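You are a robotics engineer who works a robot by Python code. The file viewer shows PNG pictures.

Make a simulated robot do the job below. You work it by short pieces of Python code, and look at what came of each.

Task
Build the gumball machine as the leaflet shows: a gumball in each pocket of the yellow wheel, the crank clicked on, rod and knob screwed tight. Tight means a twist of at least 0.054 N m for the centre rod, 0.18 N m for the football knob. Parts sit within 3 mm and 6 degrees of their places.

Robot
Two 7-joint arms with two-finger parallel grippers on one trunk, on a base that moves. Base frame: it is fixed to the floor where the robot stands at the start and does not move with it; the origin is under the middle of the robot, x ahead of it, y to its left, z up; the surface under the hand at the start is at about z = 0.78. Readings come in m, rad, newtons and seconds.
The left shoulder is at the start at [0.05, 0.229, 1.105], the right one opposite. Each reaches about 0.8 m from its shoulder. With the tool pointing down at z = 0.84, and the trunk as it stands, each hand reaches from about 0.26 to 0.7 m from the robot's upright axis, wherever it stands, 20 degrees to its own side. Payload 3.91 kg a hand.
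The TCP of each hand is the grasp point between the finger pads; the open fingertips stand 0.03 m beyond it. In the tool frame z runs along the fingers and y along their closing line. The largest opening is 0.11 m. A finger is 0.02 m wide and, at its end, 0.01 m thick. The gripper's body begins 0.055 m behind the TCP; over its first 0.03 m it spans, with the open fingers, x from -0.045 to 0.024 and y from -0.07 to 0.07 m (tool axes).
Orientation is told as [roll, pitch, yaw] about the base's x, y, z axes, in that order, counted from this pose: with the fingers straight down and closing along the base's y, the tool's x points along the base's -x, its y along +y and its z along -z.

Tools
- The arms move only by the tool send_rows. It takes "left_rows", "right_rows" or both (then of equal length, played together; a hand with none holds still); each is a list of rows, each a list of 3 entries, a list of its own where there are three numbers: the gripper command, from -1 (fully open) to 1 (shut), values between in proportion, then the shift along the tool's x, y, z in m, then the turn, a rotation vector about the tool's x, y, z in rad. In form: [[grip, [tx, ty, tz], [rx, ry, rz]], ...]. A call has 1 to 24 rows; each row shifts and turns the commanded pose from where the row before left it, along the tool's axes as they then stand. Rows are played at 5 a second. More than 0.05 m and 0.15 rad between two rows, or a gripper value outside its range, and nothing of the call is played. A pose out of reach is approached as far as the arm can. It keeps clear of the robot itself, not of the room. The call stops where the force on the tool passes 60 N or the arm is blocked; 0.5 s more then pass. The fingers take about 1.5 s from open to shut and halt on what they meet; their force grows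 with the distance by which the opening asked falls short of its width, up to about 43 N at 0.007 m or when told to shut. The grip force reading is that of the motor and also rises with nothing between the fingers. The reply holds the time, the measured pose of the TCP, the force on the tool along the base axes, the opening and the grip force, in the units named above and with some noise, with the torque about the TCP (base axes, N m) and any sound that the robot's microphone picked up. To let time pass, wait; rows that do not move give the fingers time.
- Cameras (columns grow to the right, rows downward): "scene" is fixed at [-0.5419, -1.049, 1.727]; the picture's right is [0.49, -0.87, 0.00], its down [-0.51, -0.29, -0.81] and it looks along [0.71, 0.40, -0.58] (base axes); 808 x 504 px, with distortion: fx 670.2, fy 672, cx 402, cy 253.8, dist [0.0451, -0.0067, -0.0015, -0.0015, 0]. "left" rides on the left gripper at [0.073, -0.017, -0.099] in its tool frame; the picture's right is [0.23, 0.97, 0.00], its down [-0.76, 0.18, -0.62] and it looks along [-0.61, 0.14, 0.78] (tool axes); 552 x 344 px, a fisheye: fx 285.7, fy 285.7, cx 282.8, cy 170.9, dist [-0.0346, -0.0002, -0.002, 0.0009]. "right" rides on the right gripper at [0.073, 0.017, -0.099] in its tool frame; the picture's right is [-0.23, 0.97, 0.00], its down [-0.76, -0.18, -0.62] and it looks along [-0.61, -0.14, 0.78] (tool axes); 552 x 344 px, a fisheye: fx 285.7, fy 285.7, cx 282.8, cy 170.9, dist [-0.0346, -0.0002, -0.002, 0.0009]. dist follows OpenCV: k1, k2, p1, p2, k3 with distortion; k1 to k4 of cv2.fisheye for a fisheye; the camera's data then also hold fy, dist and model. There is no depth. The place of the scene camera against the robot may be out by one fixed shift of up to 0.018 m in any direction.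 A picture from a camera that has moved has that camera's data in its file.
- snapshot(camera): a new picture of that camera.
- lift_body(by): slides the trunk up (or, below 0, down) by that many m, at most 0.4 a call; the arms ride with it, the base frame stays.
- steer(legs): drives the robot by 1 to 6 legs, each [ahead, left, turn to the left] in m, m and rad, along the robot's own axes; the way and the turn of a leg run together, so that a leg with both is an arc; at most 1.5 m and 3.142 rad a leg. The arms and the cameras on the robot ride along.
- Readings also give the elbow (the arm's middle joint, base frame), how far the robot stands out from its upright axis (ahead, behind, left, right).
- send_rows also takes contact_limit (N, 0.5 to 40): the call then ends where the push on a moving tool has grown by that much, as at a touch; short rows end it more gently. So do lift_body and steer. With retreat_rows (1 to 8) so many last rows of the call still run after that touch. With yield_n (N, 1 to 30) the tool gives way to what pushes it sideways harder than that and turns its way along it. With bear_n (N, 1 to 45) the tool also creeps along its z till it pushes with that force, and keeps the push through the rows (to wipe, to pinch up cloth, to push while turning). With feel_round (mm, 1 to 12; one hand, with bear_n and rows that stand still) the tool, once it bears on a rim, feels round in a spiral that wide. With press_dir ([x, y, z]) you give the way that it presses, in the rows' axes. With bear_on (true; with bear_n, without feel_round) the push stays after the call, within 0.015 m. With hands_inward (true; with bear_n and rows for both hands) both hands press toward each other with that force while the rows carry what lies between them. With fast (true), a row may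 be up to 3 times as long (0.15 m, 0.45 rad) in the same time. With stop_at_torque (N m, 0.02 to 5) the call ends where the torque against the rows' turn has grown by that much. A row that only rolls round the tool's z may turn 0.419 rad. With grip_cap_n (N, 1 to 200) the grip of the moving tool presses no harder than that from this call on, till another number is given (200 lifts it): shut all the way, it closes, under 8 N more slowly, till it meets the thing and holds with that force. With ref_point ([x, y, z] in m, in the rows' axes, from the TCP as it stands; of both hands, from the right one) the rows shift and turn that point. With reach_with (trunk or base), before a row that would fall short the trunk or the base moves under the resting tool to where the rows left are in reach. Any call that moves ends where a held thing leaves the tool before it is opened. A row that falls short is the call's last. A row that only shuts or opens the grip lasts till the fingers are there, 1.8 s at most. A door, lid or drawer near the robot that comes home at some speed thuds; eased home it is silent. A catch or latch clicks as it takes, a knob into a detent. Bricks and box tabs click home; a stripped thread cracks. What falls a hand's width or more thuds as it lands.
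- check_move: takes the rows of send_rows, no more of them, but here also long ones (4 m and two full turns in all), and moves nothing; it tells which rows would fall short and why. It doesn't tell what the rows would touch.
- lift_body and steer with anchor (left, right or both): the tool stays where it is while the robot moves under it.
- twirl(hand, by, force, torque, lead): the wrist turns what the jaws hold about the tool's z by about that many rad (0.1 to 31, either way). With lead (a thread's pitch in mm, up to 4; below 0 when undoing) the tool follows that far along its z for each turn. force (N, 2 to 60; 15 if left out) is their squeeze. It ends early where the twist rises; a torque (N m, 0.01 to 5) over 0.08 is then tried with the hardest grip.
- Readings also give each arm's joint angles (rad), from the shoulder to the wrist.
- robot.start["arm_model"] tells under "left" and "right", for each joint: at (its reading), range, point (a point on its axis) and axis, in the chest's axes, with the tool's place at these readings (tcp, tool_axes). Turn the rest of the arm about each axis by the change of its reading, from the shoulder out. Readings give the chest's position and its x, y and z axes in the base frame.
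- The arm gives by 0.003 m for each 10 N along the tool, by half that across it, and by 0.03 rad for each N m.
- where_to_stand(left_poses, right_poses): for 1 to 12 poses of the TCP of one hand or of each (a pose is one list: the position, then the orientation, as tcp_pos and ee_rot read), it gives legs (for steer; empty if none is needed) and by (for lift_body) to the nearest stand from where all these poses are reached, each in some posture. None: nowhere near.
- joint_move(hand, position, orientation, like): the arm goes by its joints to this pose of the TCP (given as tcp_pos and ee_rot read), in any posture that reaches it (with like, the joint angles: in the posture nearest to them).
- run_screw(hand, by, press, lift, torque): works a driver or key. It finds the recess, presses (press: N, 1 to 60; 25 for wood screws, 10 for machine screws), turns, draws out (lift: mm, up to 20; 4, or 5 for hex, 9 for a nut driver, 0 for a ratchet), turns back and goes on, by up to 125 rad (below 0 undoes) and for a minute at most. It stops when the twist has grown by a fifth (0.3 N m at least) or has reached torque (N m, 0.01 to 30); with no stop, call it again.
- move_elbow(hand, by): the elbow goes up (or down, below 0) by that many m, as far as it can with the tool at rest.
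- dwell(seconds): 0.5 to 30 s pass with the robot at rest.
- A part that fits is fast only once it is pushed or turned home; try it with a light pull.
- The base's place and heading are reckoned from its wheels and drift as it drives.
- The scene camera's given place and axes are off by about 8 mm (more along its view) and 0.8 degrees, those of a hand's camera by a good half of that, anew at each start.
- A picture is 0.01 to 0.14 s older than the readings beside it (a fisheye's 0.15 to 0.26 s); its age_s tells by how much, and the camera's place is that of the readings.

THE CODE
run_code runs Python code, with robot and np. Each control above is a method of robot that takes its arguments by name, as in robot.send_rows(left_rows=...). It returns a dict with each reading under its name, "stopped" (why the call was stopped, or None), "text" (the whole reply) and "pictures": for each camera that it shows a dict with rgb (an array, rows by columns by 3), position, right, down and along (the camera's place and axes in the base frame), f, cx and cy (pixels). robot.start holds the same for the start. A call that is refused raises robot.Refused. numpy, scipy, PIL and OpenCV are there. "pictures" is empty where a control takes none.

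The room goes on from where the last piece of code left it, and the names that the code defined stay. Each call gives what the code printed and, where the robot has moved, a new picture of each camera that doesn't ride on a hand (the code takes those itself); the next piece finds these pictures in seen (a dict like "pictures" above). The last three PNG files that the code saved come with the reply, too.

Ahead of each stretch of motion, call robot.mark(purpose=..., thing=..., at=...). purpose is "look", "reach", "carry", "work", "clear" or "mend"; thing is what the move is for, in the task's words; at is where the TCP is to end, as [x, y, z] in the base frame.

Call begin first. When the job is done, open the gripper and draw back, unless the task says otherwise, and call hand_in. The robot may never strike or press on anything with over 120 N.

Request:
begin()

```text
The code runs in /workdir/runs/start0.
time_s: 0.0
left_tcp_pos: [0.4475, 0.0922, 1.117]
left_ee_rot: [-0.001, 0.002, 0.003]
left_wrist_force: [0.8, 0.8, 0.0]
left_wrist_torque: [0.05, -0.02, 0.0]
left_opening: 0.1099
left_grip_force: 0.2
left_joint angles: [2.253, 0.428, -1.868, 1.536, -0.962, 1.613, -2.112]
left_elbow: [0.2784, 0.3364, 1.2831]
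right_tcp_pos: [0.3912, -0.2524, 1.0974]
right_ee_rot: [0.0, 0.0, 0.0]
right_wrist_force: [-0.1, 0.4, -0.2]
right_wrist_torque: [-0.04, 0.0, -0.03]
right_opening: 0.1099
right_grip_force: 0.0
right_joint angles: [1.785, 0.962, -1.23, 1.899, -1.262, 2.011, -2.112]
right_elbow: [0.2393, -0.4695, 1.1568]
trunk travel left (down, up): [-0.325, 0.178]
robot x, y, heading: [-0.002, -0.0012, 0.001]
stands out: [0.494, 0.295, 0.408, 0.541]
chest position: [-0.0003, 0.0004, 1.1052]
chest axes: [[1.0, 0.0, 0.0], [0.0, 1.0, 0.0], [0.0, 0.0, 1.0]]
at 0 s; pictures: scene
```

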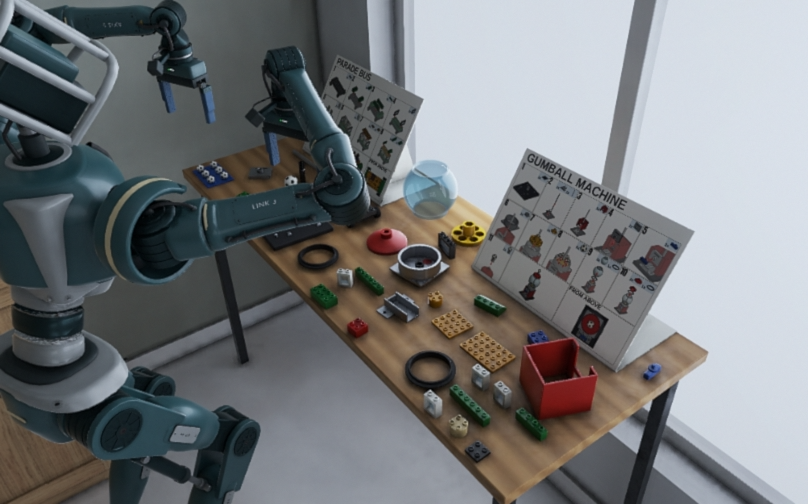

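```python
from PIL import Image
import cv2, json
def save(rgb,name,scale=1,crop=None):
    im=Image.fromarray(rgb)
    if crop: im=im.crop(crop)
    if scale!=1: im=im.resize((int(im.width*scale),int(im.height*scale)),Image.LANCZOS)
    im.save(name)
print(robot.start.keys())
S=robot.snapshot(camera='scene')['pictures']['scene']
L=robot.snapshot(camera='left')['pictures']['left']
R=robot.snapshot(camera='right')['pictures']['right']
for P in (S,L,R): print({k:v for k,v in P.items() if k!='rgb'})
save(S['rgb'],'s.png',2)
save(L['rgb'],'l.png',2)
save(R['rgb'],'r.png',2)
print(robot.start['arm_model'])
import os; print(os.getcwd(), os.listdir('.'))
```

```text
dict_keys(['stopped', 'text', 'time_s', 'left_tcp_pos', 'left_ee_rot', 'left_wrist_force', 'left_wrist_torque', 'left_opening', 'left_grip_force', 'left_joint angles', 'left_elbow', 'right_tcp_pos', 'right_ee_rot', 'right_wrist_force', 'right_wrist_torque', 'right_opening', 'right_grip_force', 'right_joint angles', 'right_elbow', 'trunk travel left (down, up)', 'robot x, y, heading', 'stands out', 'chest position', 'chest axes', 'pictures', 'arm_model'])
{'position': array([-0.5419, -1.049 ,  1.727 ]), 'right': array([ 0.4931, -0.87  ,  0.    ]), 'down': array([-0.5086, -0.2883, -0.8113]), 'along': array([ 0.7058,  0.4001, -0.5846]), 'f': 670.2, 'cx': 402.0, 'cy': 253.8, 'fy': 672.0, 'dist': array([ 0.0451, -0.0067, -0.0015, -0.0015,  0.    ]), 'model': 'radial', 'age_s': 0.068}
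{'position': array([0.3747, 0.0753, 1.2161]), 'right': array([-2.291e-01,  9.734e-01,  5.000e-04]), 'down': array([0.7616, 0.179 , 0.6229]), 'along': array([ 0.6062,  0.1431, -0.7823]), 'f': 285.7, 'cx': 282.8, 'cy': 170.9, 'fy': 285.7, 'dist': array([-0.0346, -0.0002, -0.002 ,  0.0009]), 'model': 'fisheye', 'age_s': 0.239}
{'position': array([ 0.3191, -0.2337,  1.1951]), 'right': array([ 2.268e-01,  9.740e-01, -8.000e-04]), 'down': array([ 0.7613, -0.1768,  0.6238]), 'along': array([ 0.6074, -0.1421, -0.7816]), 'f': 285.7, 'cx': 282.8, 'cy': 170.9, 'fy': 285.7, 'dist': array([-0.0346, -0.0002, -0.002 ,  0.0009]), 'model': 'fisheye', 'age_s': 0.242}
{'left': {'at': [2.25305, 0.42708, -1.86733, 1.53606, -0.9608, 1.61338, -2.11167], 'range': [[-1.15192, 2.96706], [-0.40143, 2.56563], [-2.56563, 2.56563], [0.03491, 2.51327], [-2.86234, 2.86234], [-2.00713, 2.00713], [-3.00197, 3.00197]], 'point': [[0.05, 0.1646, 0.0], [0.05, 0.229, 0.0], [0.1157, 0.2675, 0.0534], [0.2788, 0.34, 0.1784], [0.3421, 0.2667, 0.194], [0.4474, 0.0922, 0.2027], [0.4474, 0.0922, 0.1477]], 'axis': [[0.0, -1.0, 0.0], [-0.6306, 0.0, 0.7761], [-0.7064, -0.4142, -0.574], [0.5091, 0.2659, -0.8186], [-0.516, 0.8555, -0.043], [0.8563, 0.5165, 0.0006], [-0.0007, 0.0, 1.0]], 'slides': [False, False, False, False, False, False, False], 'tcp': [0.4475, 0.0922, 0.0127], 'tool_axes': [[-1.0, -0.0019, -0.0007], [-0.0019, 1.0, 0.0], [0.0007, 0.0, -1.0]]}, 'right': {'at': [1.786, 0.96098, -1.23011, 1.89962, -1.26222, 2.00992, -2.11098], 'range': [[-1.15192, 2.96706], [-0.40143, 2.56563], [-2.56563, 2.56563], [0.03491, 2.51327], [-2.86234, 2.86234], [-2.00713, 2.00713], [-3.00197, 3.00197]], 'point': [[0.05, -0.1646, 0.0], [0.05, -0.229, 0.0], [0.102, -0.3052, 0.0114], [0.2371, -0.4723, 0.0477], [0.2969, -0.4099, 0.0941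], [0.392, -0.2517, 0.1809], [0.3919, -0.2517, 0.1259]], 'axis': [[0.0, -1.0, 0.0], [0.2136, 0.0, -0.9769], [0.5595, -0.8198, 0.1223], [-0.4689, -0.1914, 0.8623], [0.4661, 0.7756, 0.4256], [-0.8572, 0.515, 0.0004], [-0.0001, 0.0006, -1.0]], 'slides': [False, False, False, False, False, False, False], 'tcp': [0.3919, -0.2516, -0.0091], 'tool_axes': [[-1.0, 0.0008, 0.0001], [0.0008, 1.0, 0.0006], [-0.0001, 0.0006, -1.0]]}}
/workdir/runs/start0 ['now.json', '.link', 'r.png', '.new', '.mark', 's.png', '.shown', 'l.png', 'printed.txt', 'pics']
at 0 s; pictures: s.png, l.png, r.png
```

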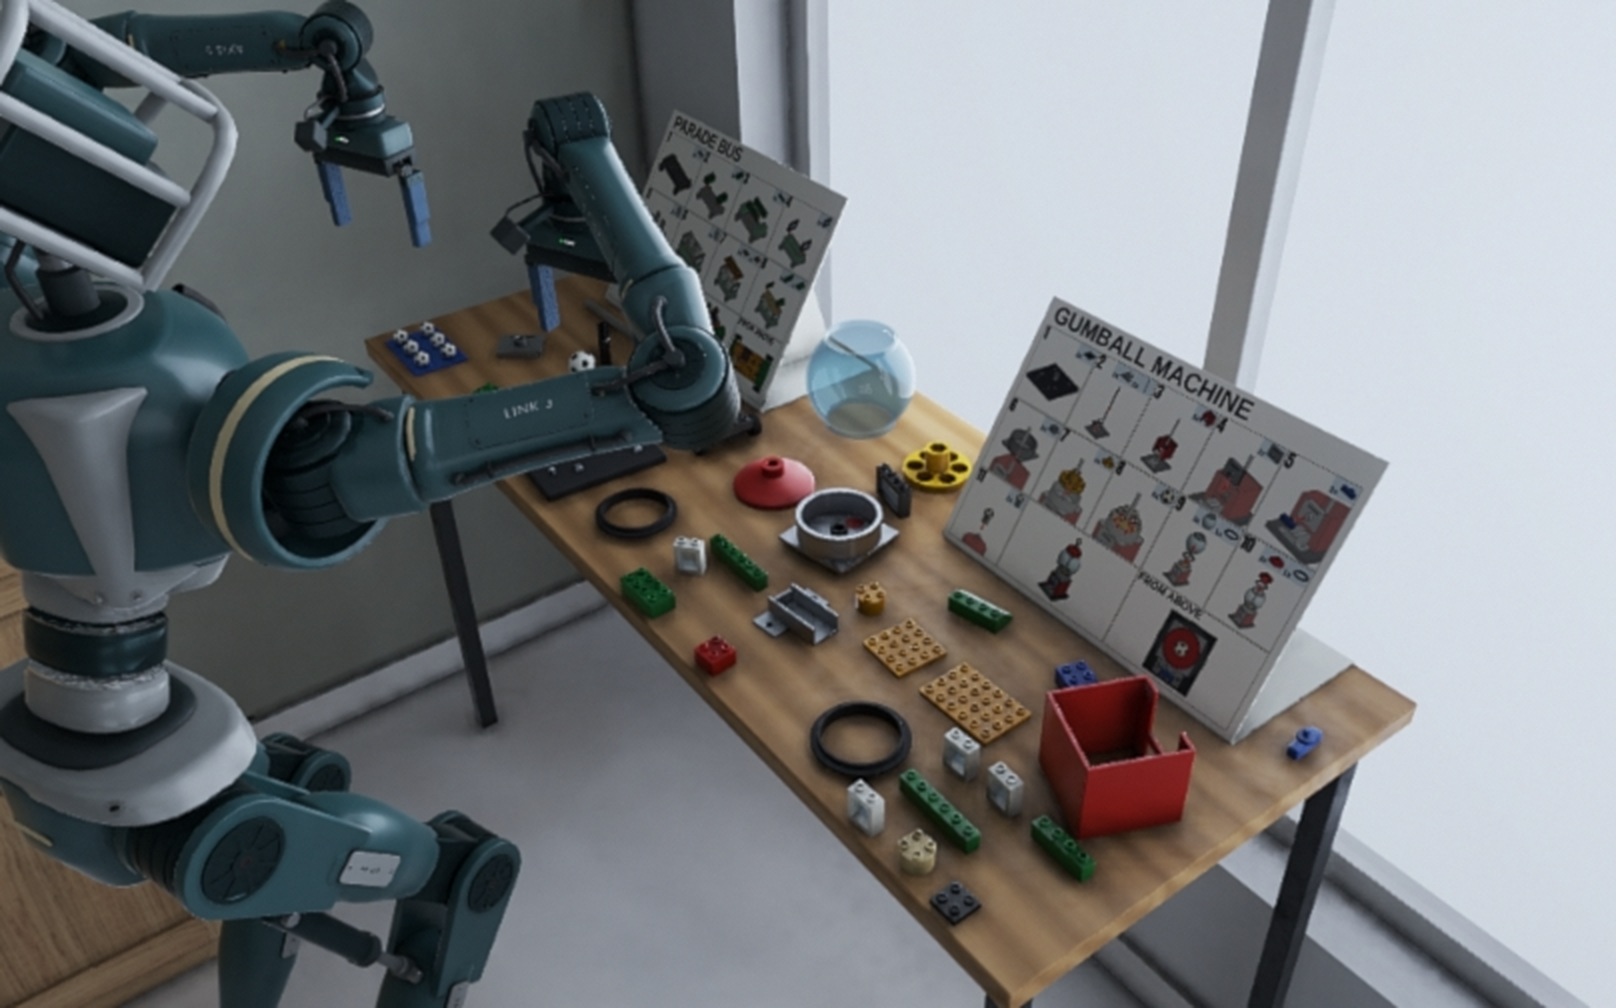

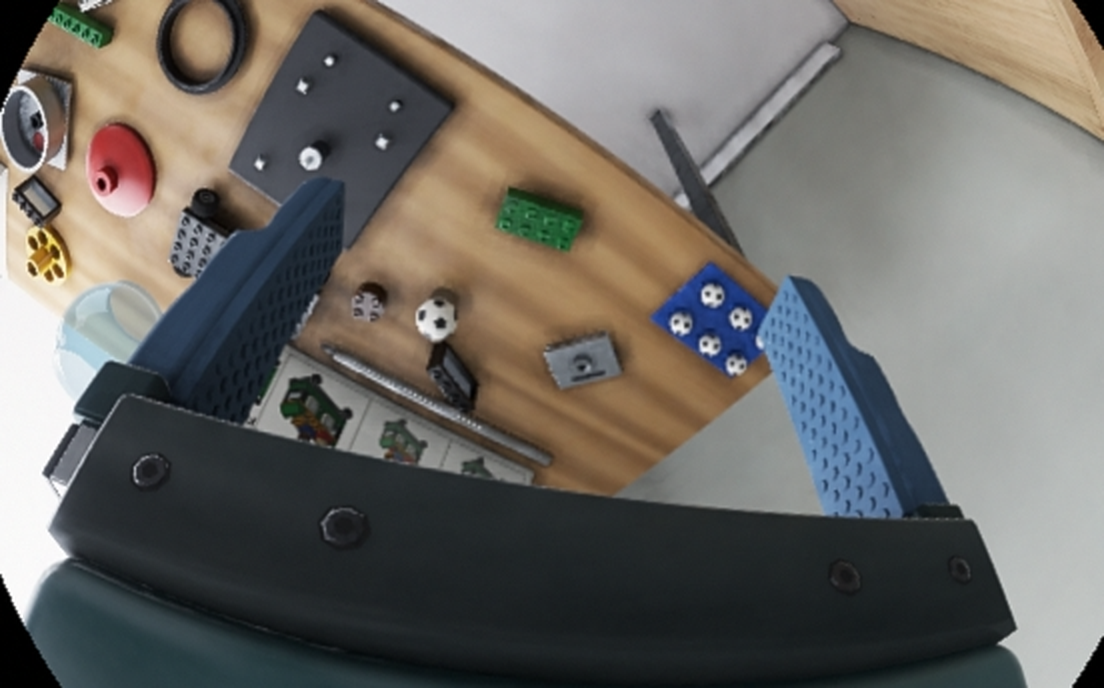

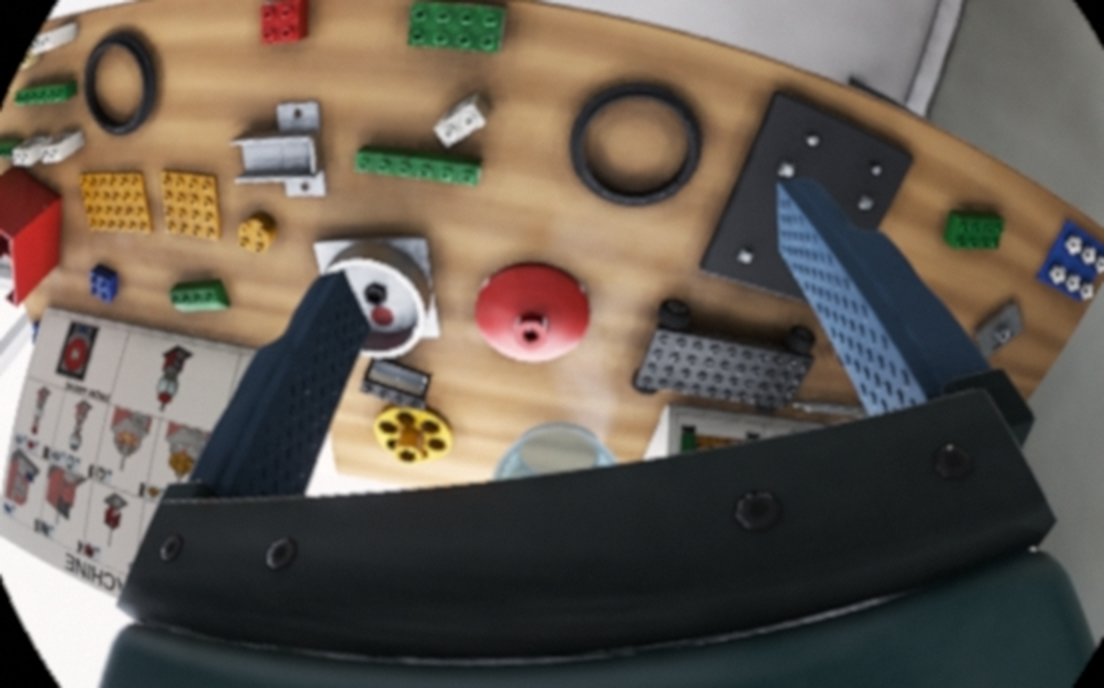

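```python
from scipy.spatial.transform import Rotation as Rot
def snap(cam,n=1):
    ps=[robot.snapshot(camera=cam)['pictures'][cam] for i in range(n)]
    P=dict(ps[-1])
    P['rgb']=np.clip(np.mean([p['rgb'].astype(float) for p in ps],0)+0.5,0,255).astype(np.uint8)
    for k in ('position','right','down','along'):
        P[k]=np.mean([p[k] for p in ps],0)
    return P
def KD(P):
    return np.array([[P['f'],0,P['cx']],[0,P['fy'],P['cy']],[0,0,1.]]),np.array(P['dist'],float)
def camR(P):
    M=np.array([P['right'],P['down'],P['along']]).T
    u,s,vt=np.linalg.svd(M); return u@vt
def proj(P,X):
    X=np.atleast_2d(np.array(X,float)); c=(X-P['position'])@camR(P)
    K,D=KD(P)
    if P['model']=='fisheye':
        r=np.hypot(c[:,0],c[:,1]); th=np.arctan2(r,c[:,2])
        td=th*(1+D[0]*th**2+D[1]*th**4+D[2]*th**6+D[3]*th**8)
        s=td/np.maximum(r,1e-12)
        return np.c_[K[0,0]*c[:,0]*s+K[0,2],K[1,1]*c[:,1]*s+K[1,2]]
    x=c[:,0]/c[:,2]; y=c[:,1]/c[:,2]; r2=x*x+y*y
    k=1+D[0]*r2+D[1]*r2**2+D[4]*r2**3
    xd=x*k+2*D[2]*x*y+D[3]*(r2+2*x*x); yd=y*k+D[2]*(r2+2*y*y)+2*D[3]*x*y
    return np.c_[K[0,0]*xd+K[0,2],K[1,1]*yd+K[1,2]]
def ray(P,uv):
    uv=np.atleast_2d(np.array(uv,float)); K,D=KD(P)
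    if P['model']=='fisheye':
        x=(uv[:,0]-K[0,2])/K[0,0]; y=(uv[:,1]-K[1,2])/K[1,1]; td=np.hypot(x,y); th=td.copy()
        for i in range(20):
            th=td/(1+D[0]*th**2+D[1]*th**4+D[2]*th**6+D[3]*th**8)
        s=np.sin(th)/np.maximum(td,1e-12)
        c=np.c_[x*s,y*s,np.cos(th)]
    else:
        n=cv2.undistortPoints(uv.reshape(-1,1,2),K,D).reshape(-1,2)
        c=np.c_[n,np.ones(len(n))]; c/=np.linalg.norm(c,axis=1)[:,None]
    return c@camR(P).T
def onz(P,uv,z):
    d=ray(P,uv); t=(z-P['position'][2])/d[:,2]
    return P['position']+d*t[:,None]
def tri(obs):
    A=np.zeros((3,3)); b=np.zeros(3)
    for P,uv in obs:
        d=ray(P,uv)[0]; M=np.eye(3)-np.outer(d,d); A+=M; b+=M@P['position']
    X=np.linalg.solve(A,b)
    return X,[np.round(proj(P,X)[0]-np.array(uv),1) for P,uv in obs]
np.set_printoptions(precision=4,suppress=True,linewidth=160)
S0=snap('scene',12); L0=snap('left',8); R0=snap('right',8)
src=np.float32([[527,148.5],[694.5,231.5],[616,371],[472,268]])
W,H=1500,1100
Hm=cv2.getPerspectiveTransform(src,np.float32([[30,30],[W-30,30],[W-30,H-30],[30,H-30]]))
w=cv2.warpPerspective(S0['rgb'],Hm,(W,H),flags=cv2.INTER_LANCZOS4)
w=np.clip(w.astype(float)*1.6,0,255).astype(np.uint8)
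save(w,'leaf.png')
save(S0['rgb'],'s1.png',5,(290,200,620,480))
save(S0['rgb'],'s2.png',6,(170,120,420,300))
```

```text
at 0 s; pictures: leaf.png, s1.png, s2.png
```

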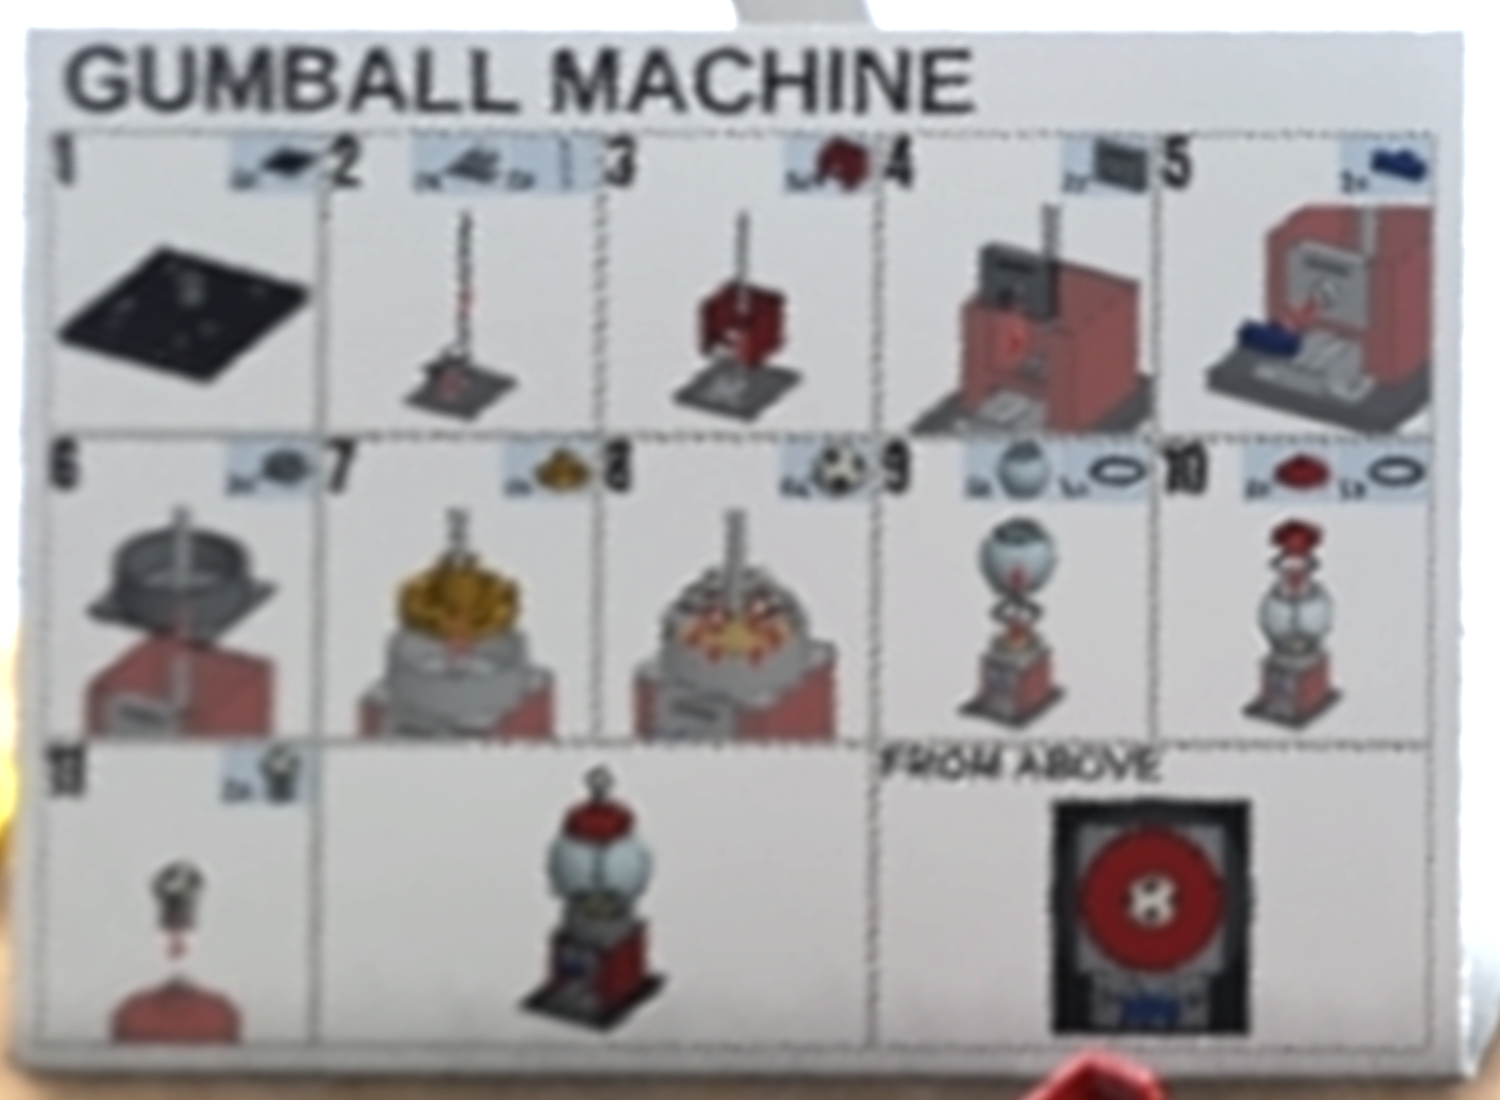

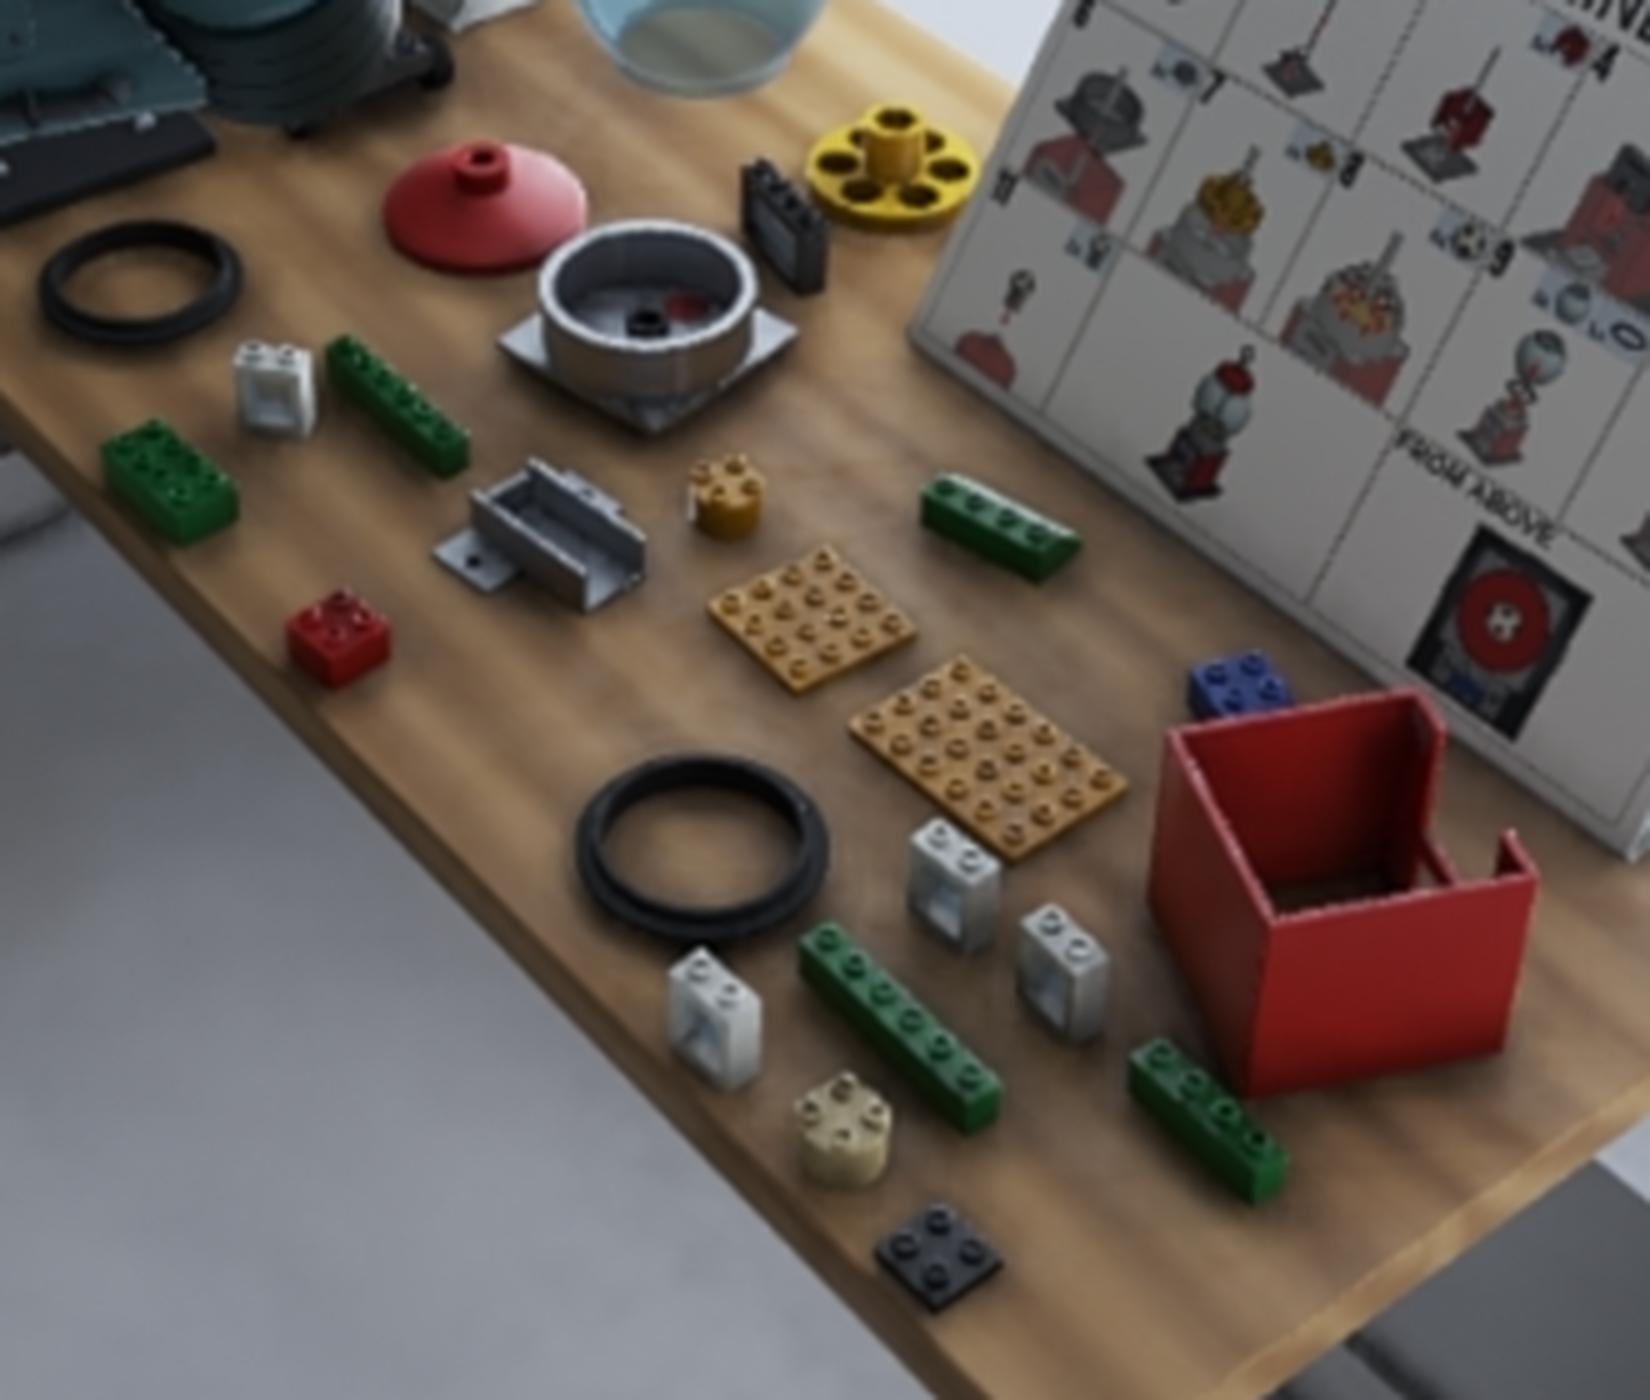

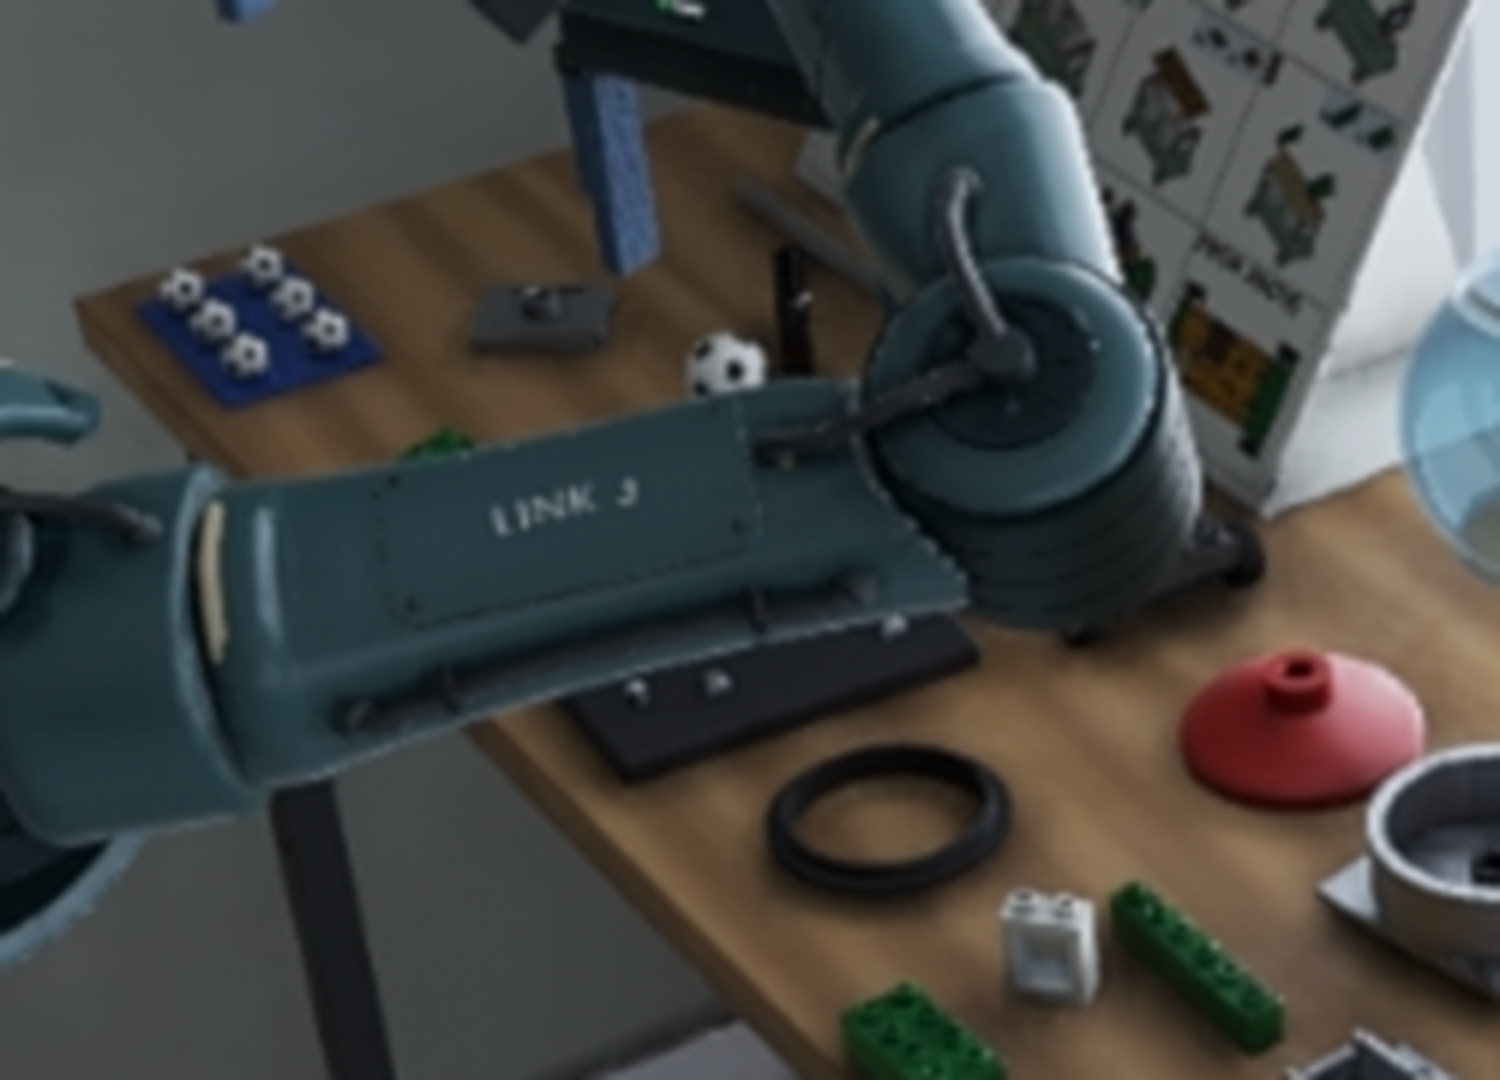

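```python
from PIL import ImageDraw
def ortho(P,z,x0,x1,y0,y1,res=0.001,grid=0.05,gain=1.0,name=None,marks=None):
    # picture up = +x, picture right = -y
    xs=np.arange(x1,x0,-res); ys=np.arange(y1,y0,-res)
    X,Y=np.meshgrid(xs,ys,indexing='ij')
    pts=np.c_[X.ravel(),Y.ravel(),np.full(X.size,z)]
    uv=proj(P,pts).astype(np.float32)
    im=cv2.remap(P['rgb'],uv[:,0].reshape(X.shape),uv[:,1].reshape(X.shape),cv2.INTER_CUBIC)
    im=np.clip(255*(im/255.)**(1/gain),0,255).astype(np.uint8)
    I=Image.fromarray(im); d=ImageDraw.Draw(I,'RGBA')
    if grid:
        for x in np.arange(np.ceil(x0/grid)*grid,x1,grid):
            r=(x1-x)/res; d.line([(0,r),(I.width,r)],fill=(0,255,255,70)); d.text((2,r),f'{x:.3f}',fill=(255,255,0,255))
        for y in np.arange(np.ceil(y0/grid)*grid,y1,grid):
            c=(y1-y)/res; d.line([(c,0),(c,I.height)],fill=(0,255,255,70)); d.text((c+2,2),f'{y:.3f}',fill=(255,255,0,255))
    if marks is not None:
        for m in marks:
            r=(x1-m[0])/res; c=(y1-m[1])/res; d.line([(c-4,r),(c+4,r)],fill=(255,0,255,255)); d.line([(c,r-4),(c,r+4)],fill=(255,0,255,255))
    if name: I.save(name)
    return I
ortho(S0,0.78,0.15,0.85,-0.9,0.6,0.001,name='o_s.png',gain=1.3)
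ortho(L0,0.78,0.15,0.85,-0.5,0.6,0.0007,name='o_l.png',gain=1.3)
ortho(R0,0.78,0.15,0.85,-0.9,0.4,0.0008,name='o_r.png',gain=1.3)
```

```text
at 0 s; pictures: o_s.png, o_l.png, o_r.png
```

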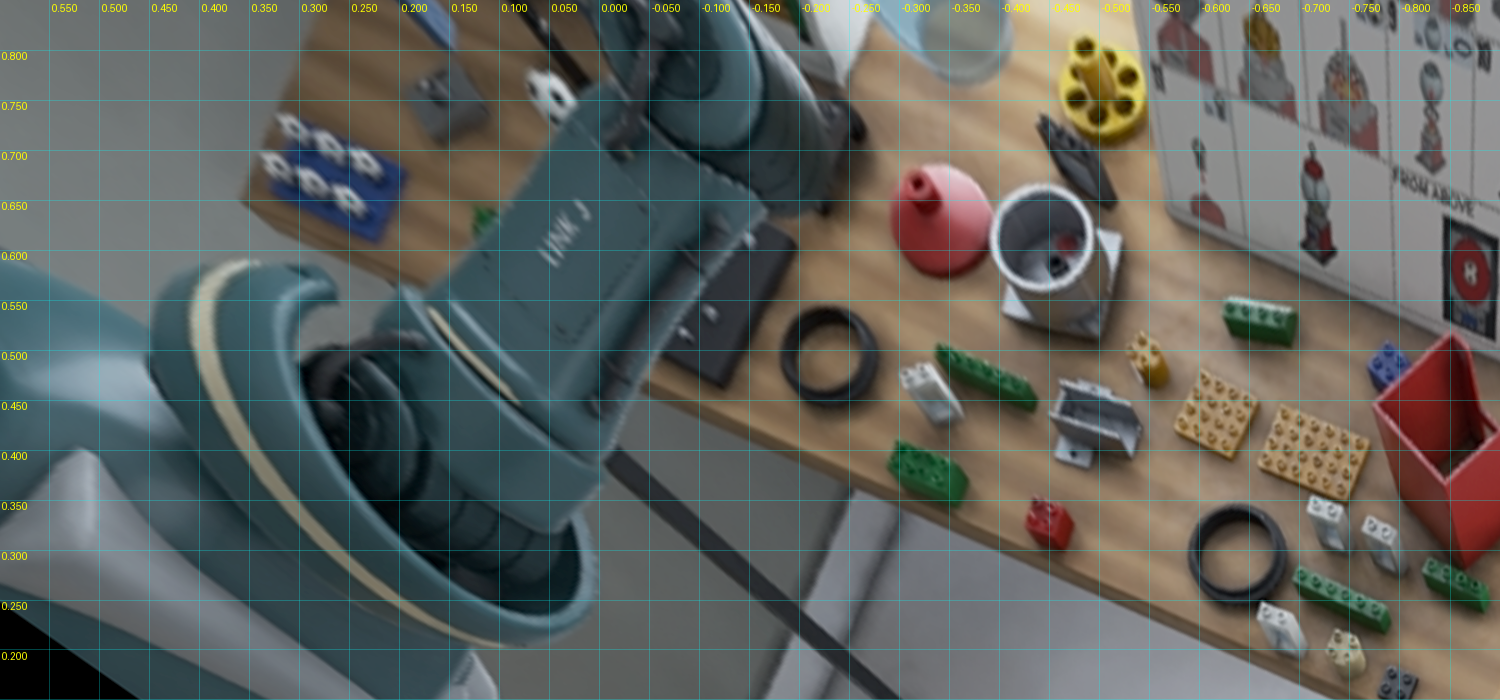

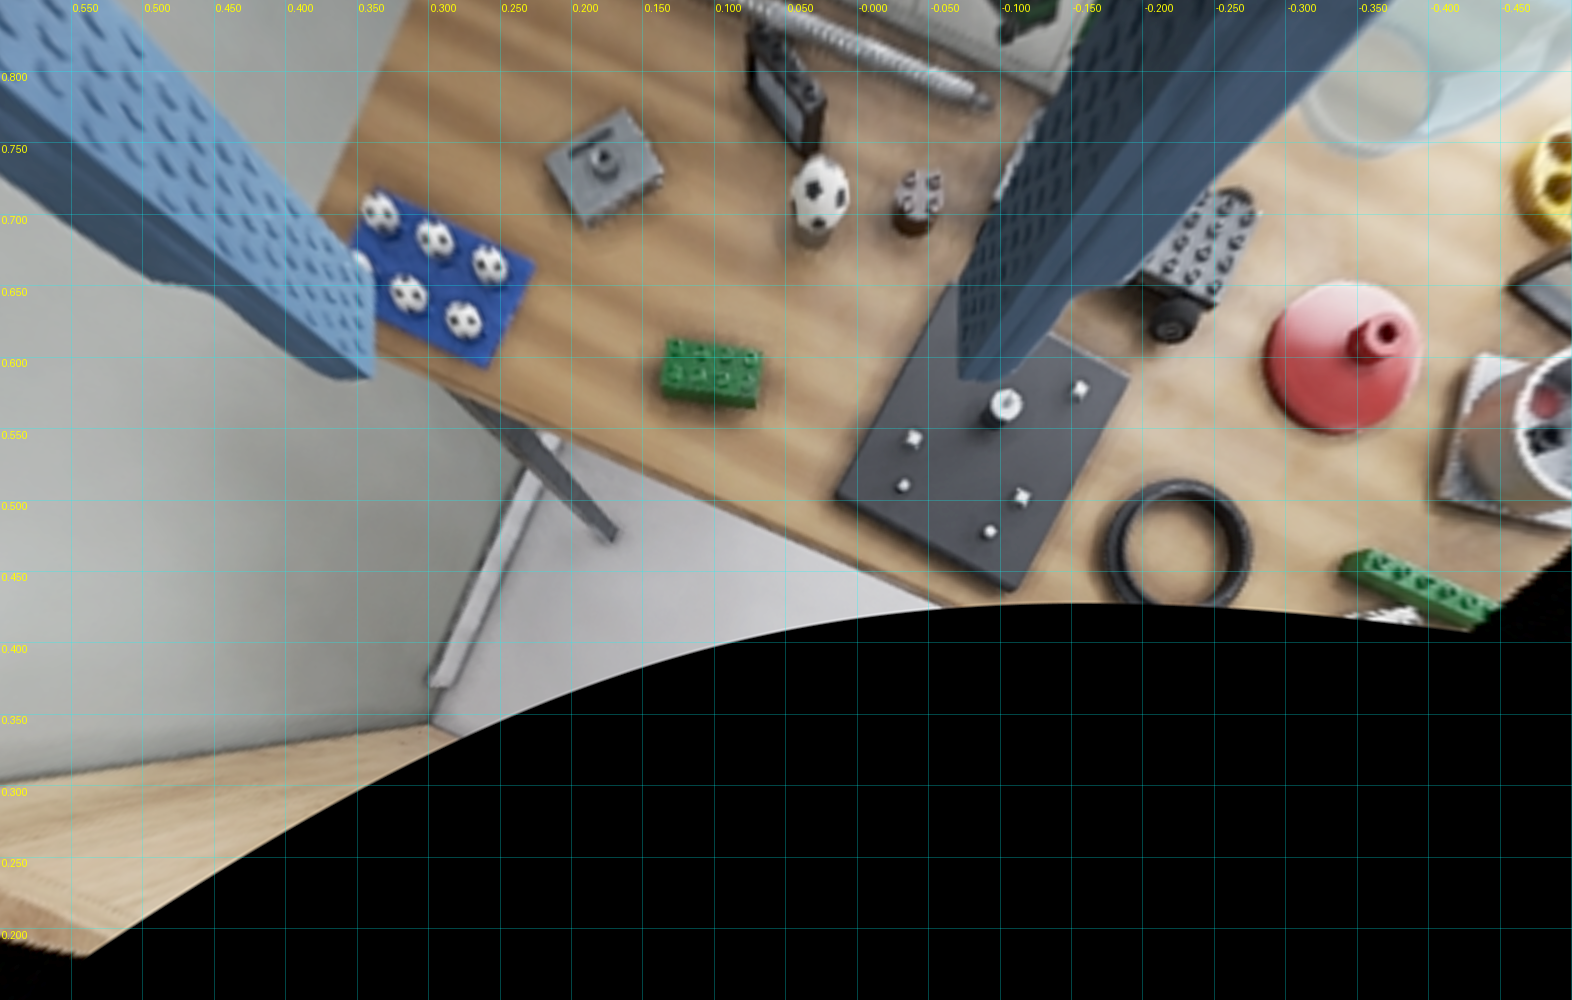

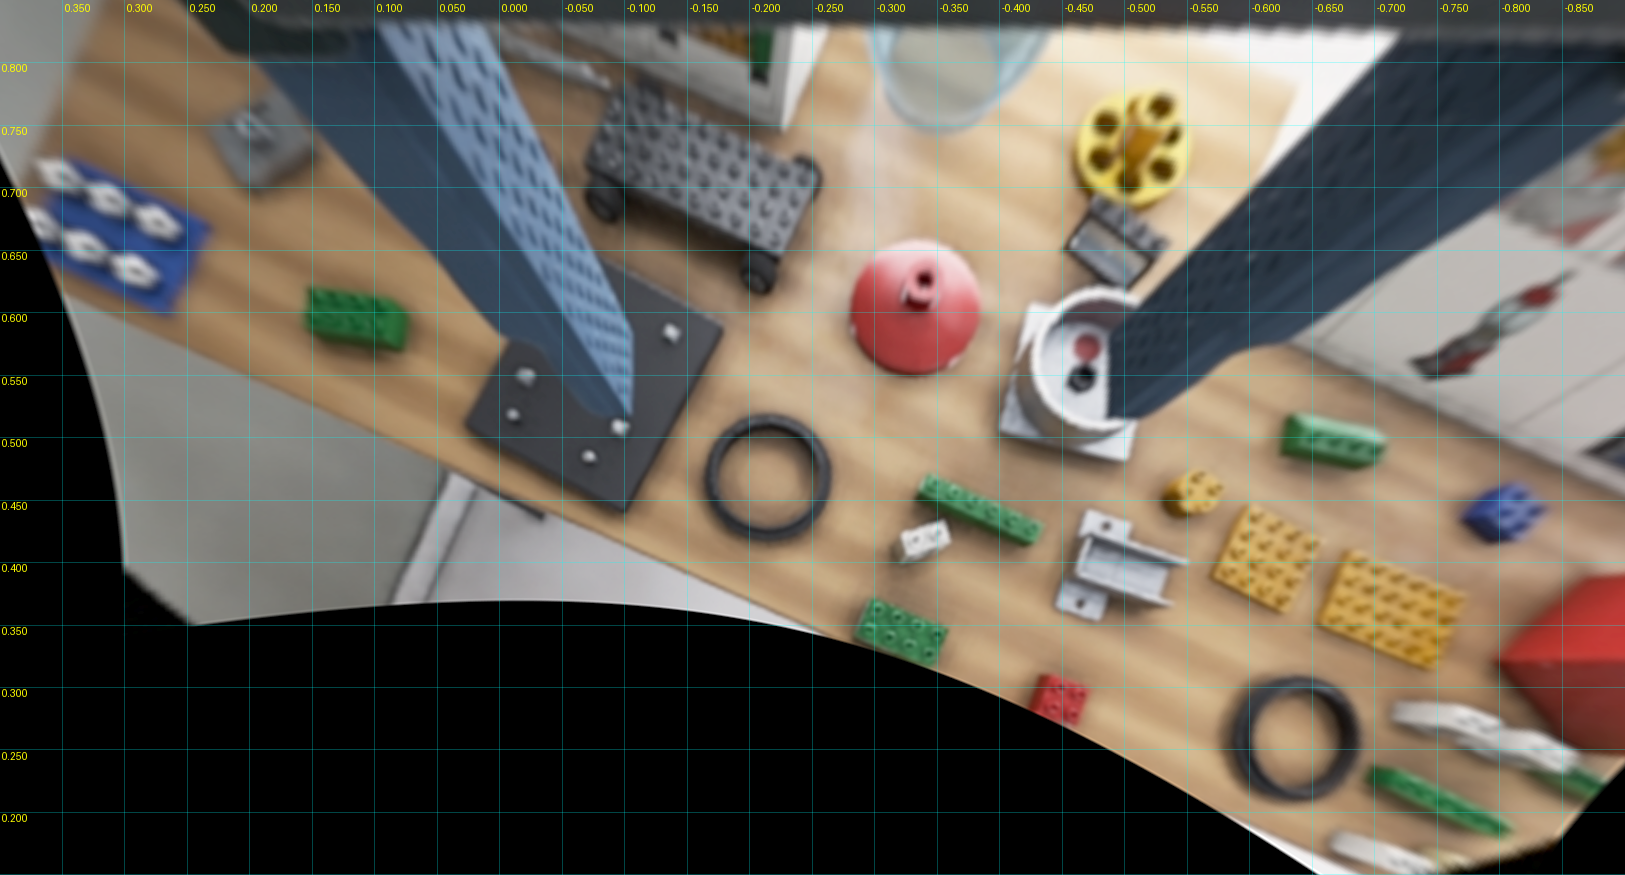

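```python
import time
def zoom(P,box,scale,name=None,gain=1.0,tick=10,pts=None,lines=None):
    x0,y0,x1,y1=box
    W=int((x1-x0)*scale);H=int((y1-y0)*scale)
    mx,my=np.meshgrid(x0+np.arange(W)/scale,y0+np.arange(H)/scale)
    im=cv2.remap(P['rgb'],mx.astype(np.float32),my.astype(np.float32),cv2.INTER_CUBIC)
    im=np.clip(255*(im/255.)**(1/gain),0,255).astype(np.uint8)
    I=Image.fromarray(im); d=ImageDraw.Draw(I,'RGBA')
    if tick:
        for x in range(int(np.ceil(x0/tick)*tick),int(x1),tick):
            d.line([((x-x0)*scale,0),((x-x0)*scale,8)],fill=(255,255,0,255)); d.text(((x-x0)*scale+2,8),str(x),fill=(255,255,0,255))
        for y in range(int(np.ceil(y0/tick)*tick),int(y1),tick):
            d.line([(0,(y-y0)*scale),(8,(y-y0)*scale)],fill=(255,255,0,255)); d.text((10,(y-y0)*scale-4),str(y),fill=(255,255,0,255))
    if pts is not None:
        for p in pts:
            c,r=(p[0]-x0)*scale,(p[1]-y0)*scale
            d.line([(c-5,r),(c+5,r)],fill=(255,0,255,255)); d.line([(c,r-5),(c,r+5)],fill=(255,0,255,255))
    if lines is not None:
        for ln in lines:
            d.line([((p[0]-x0)*scale,(p[1]-y0)*scale) for p in ln],fill=(0,255,0,200))
    if name: I.save(name)
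    return I
def tile(ims,name,cols=2):
    w=max(i.width for i in ims);h=max(i.height for i in ims); rows=(len(ims)+cols-1)//cols
    T=Image.new('RGB',(w*cols,h*rows))
    for k,i in enumerate(ims): T.paste(i,((k%cols)*w,(k//cols)*h))
    T.save(name)
zoom(L0,(150,120,390,260),6,'a.png',gain=1.3)
tile([zoom(S0,(395,150,475,230),9,gain=1.2),zoom(S0,(630,350,680,400),14,gain=1.4),zoom(S0,(370,280,430,340),12,gain=1.4),zoom(S0,(385,235,455,295),10,gain=1.4)],'b.png')
zoom(R0,(90,30,330,250),6,'c.png',gain=1.0)
```

```text
at 0 s; pictures: a.png, b.png, c.png
```

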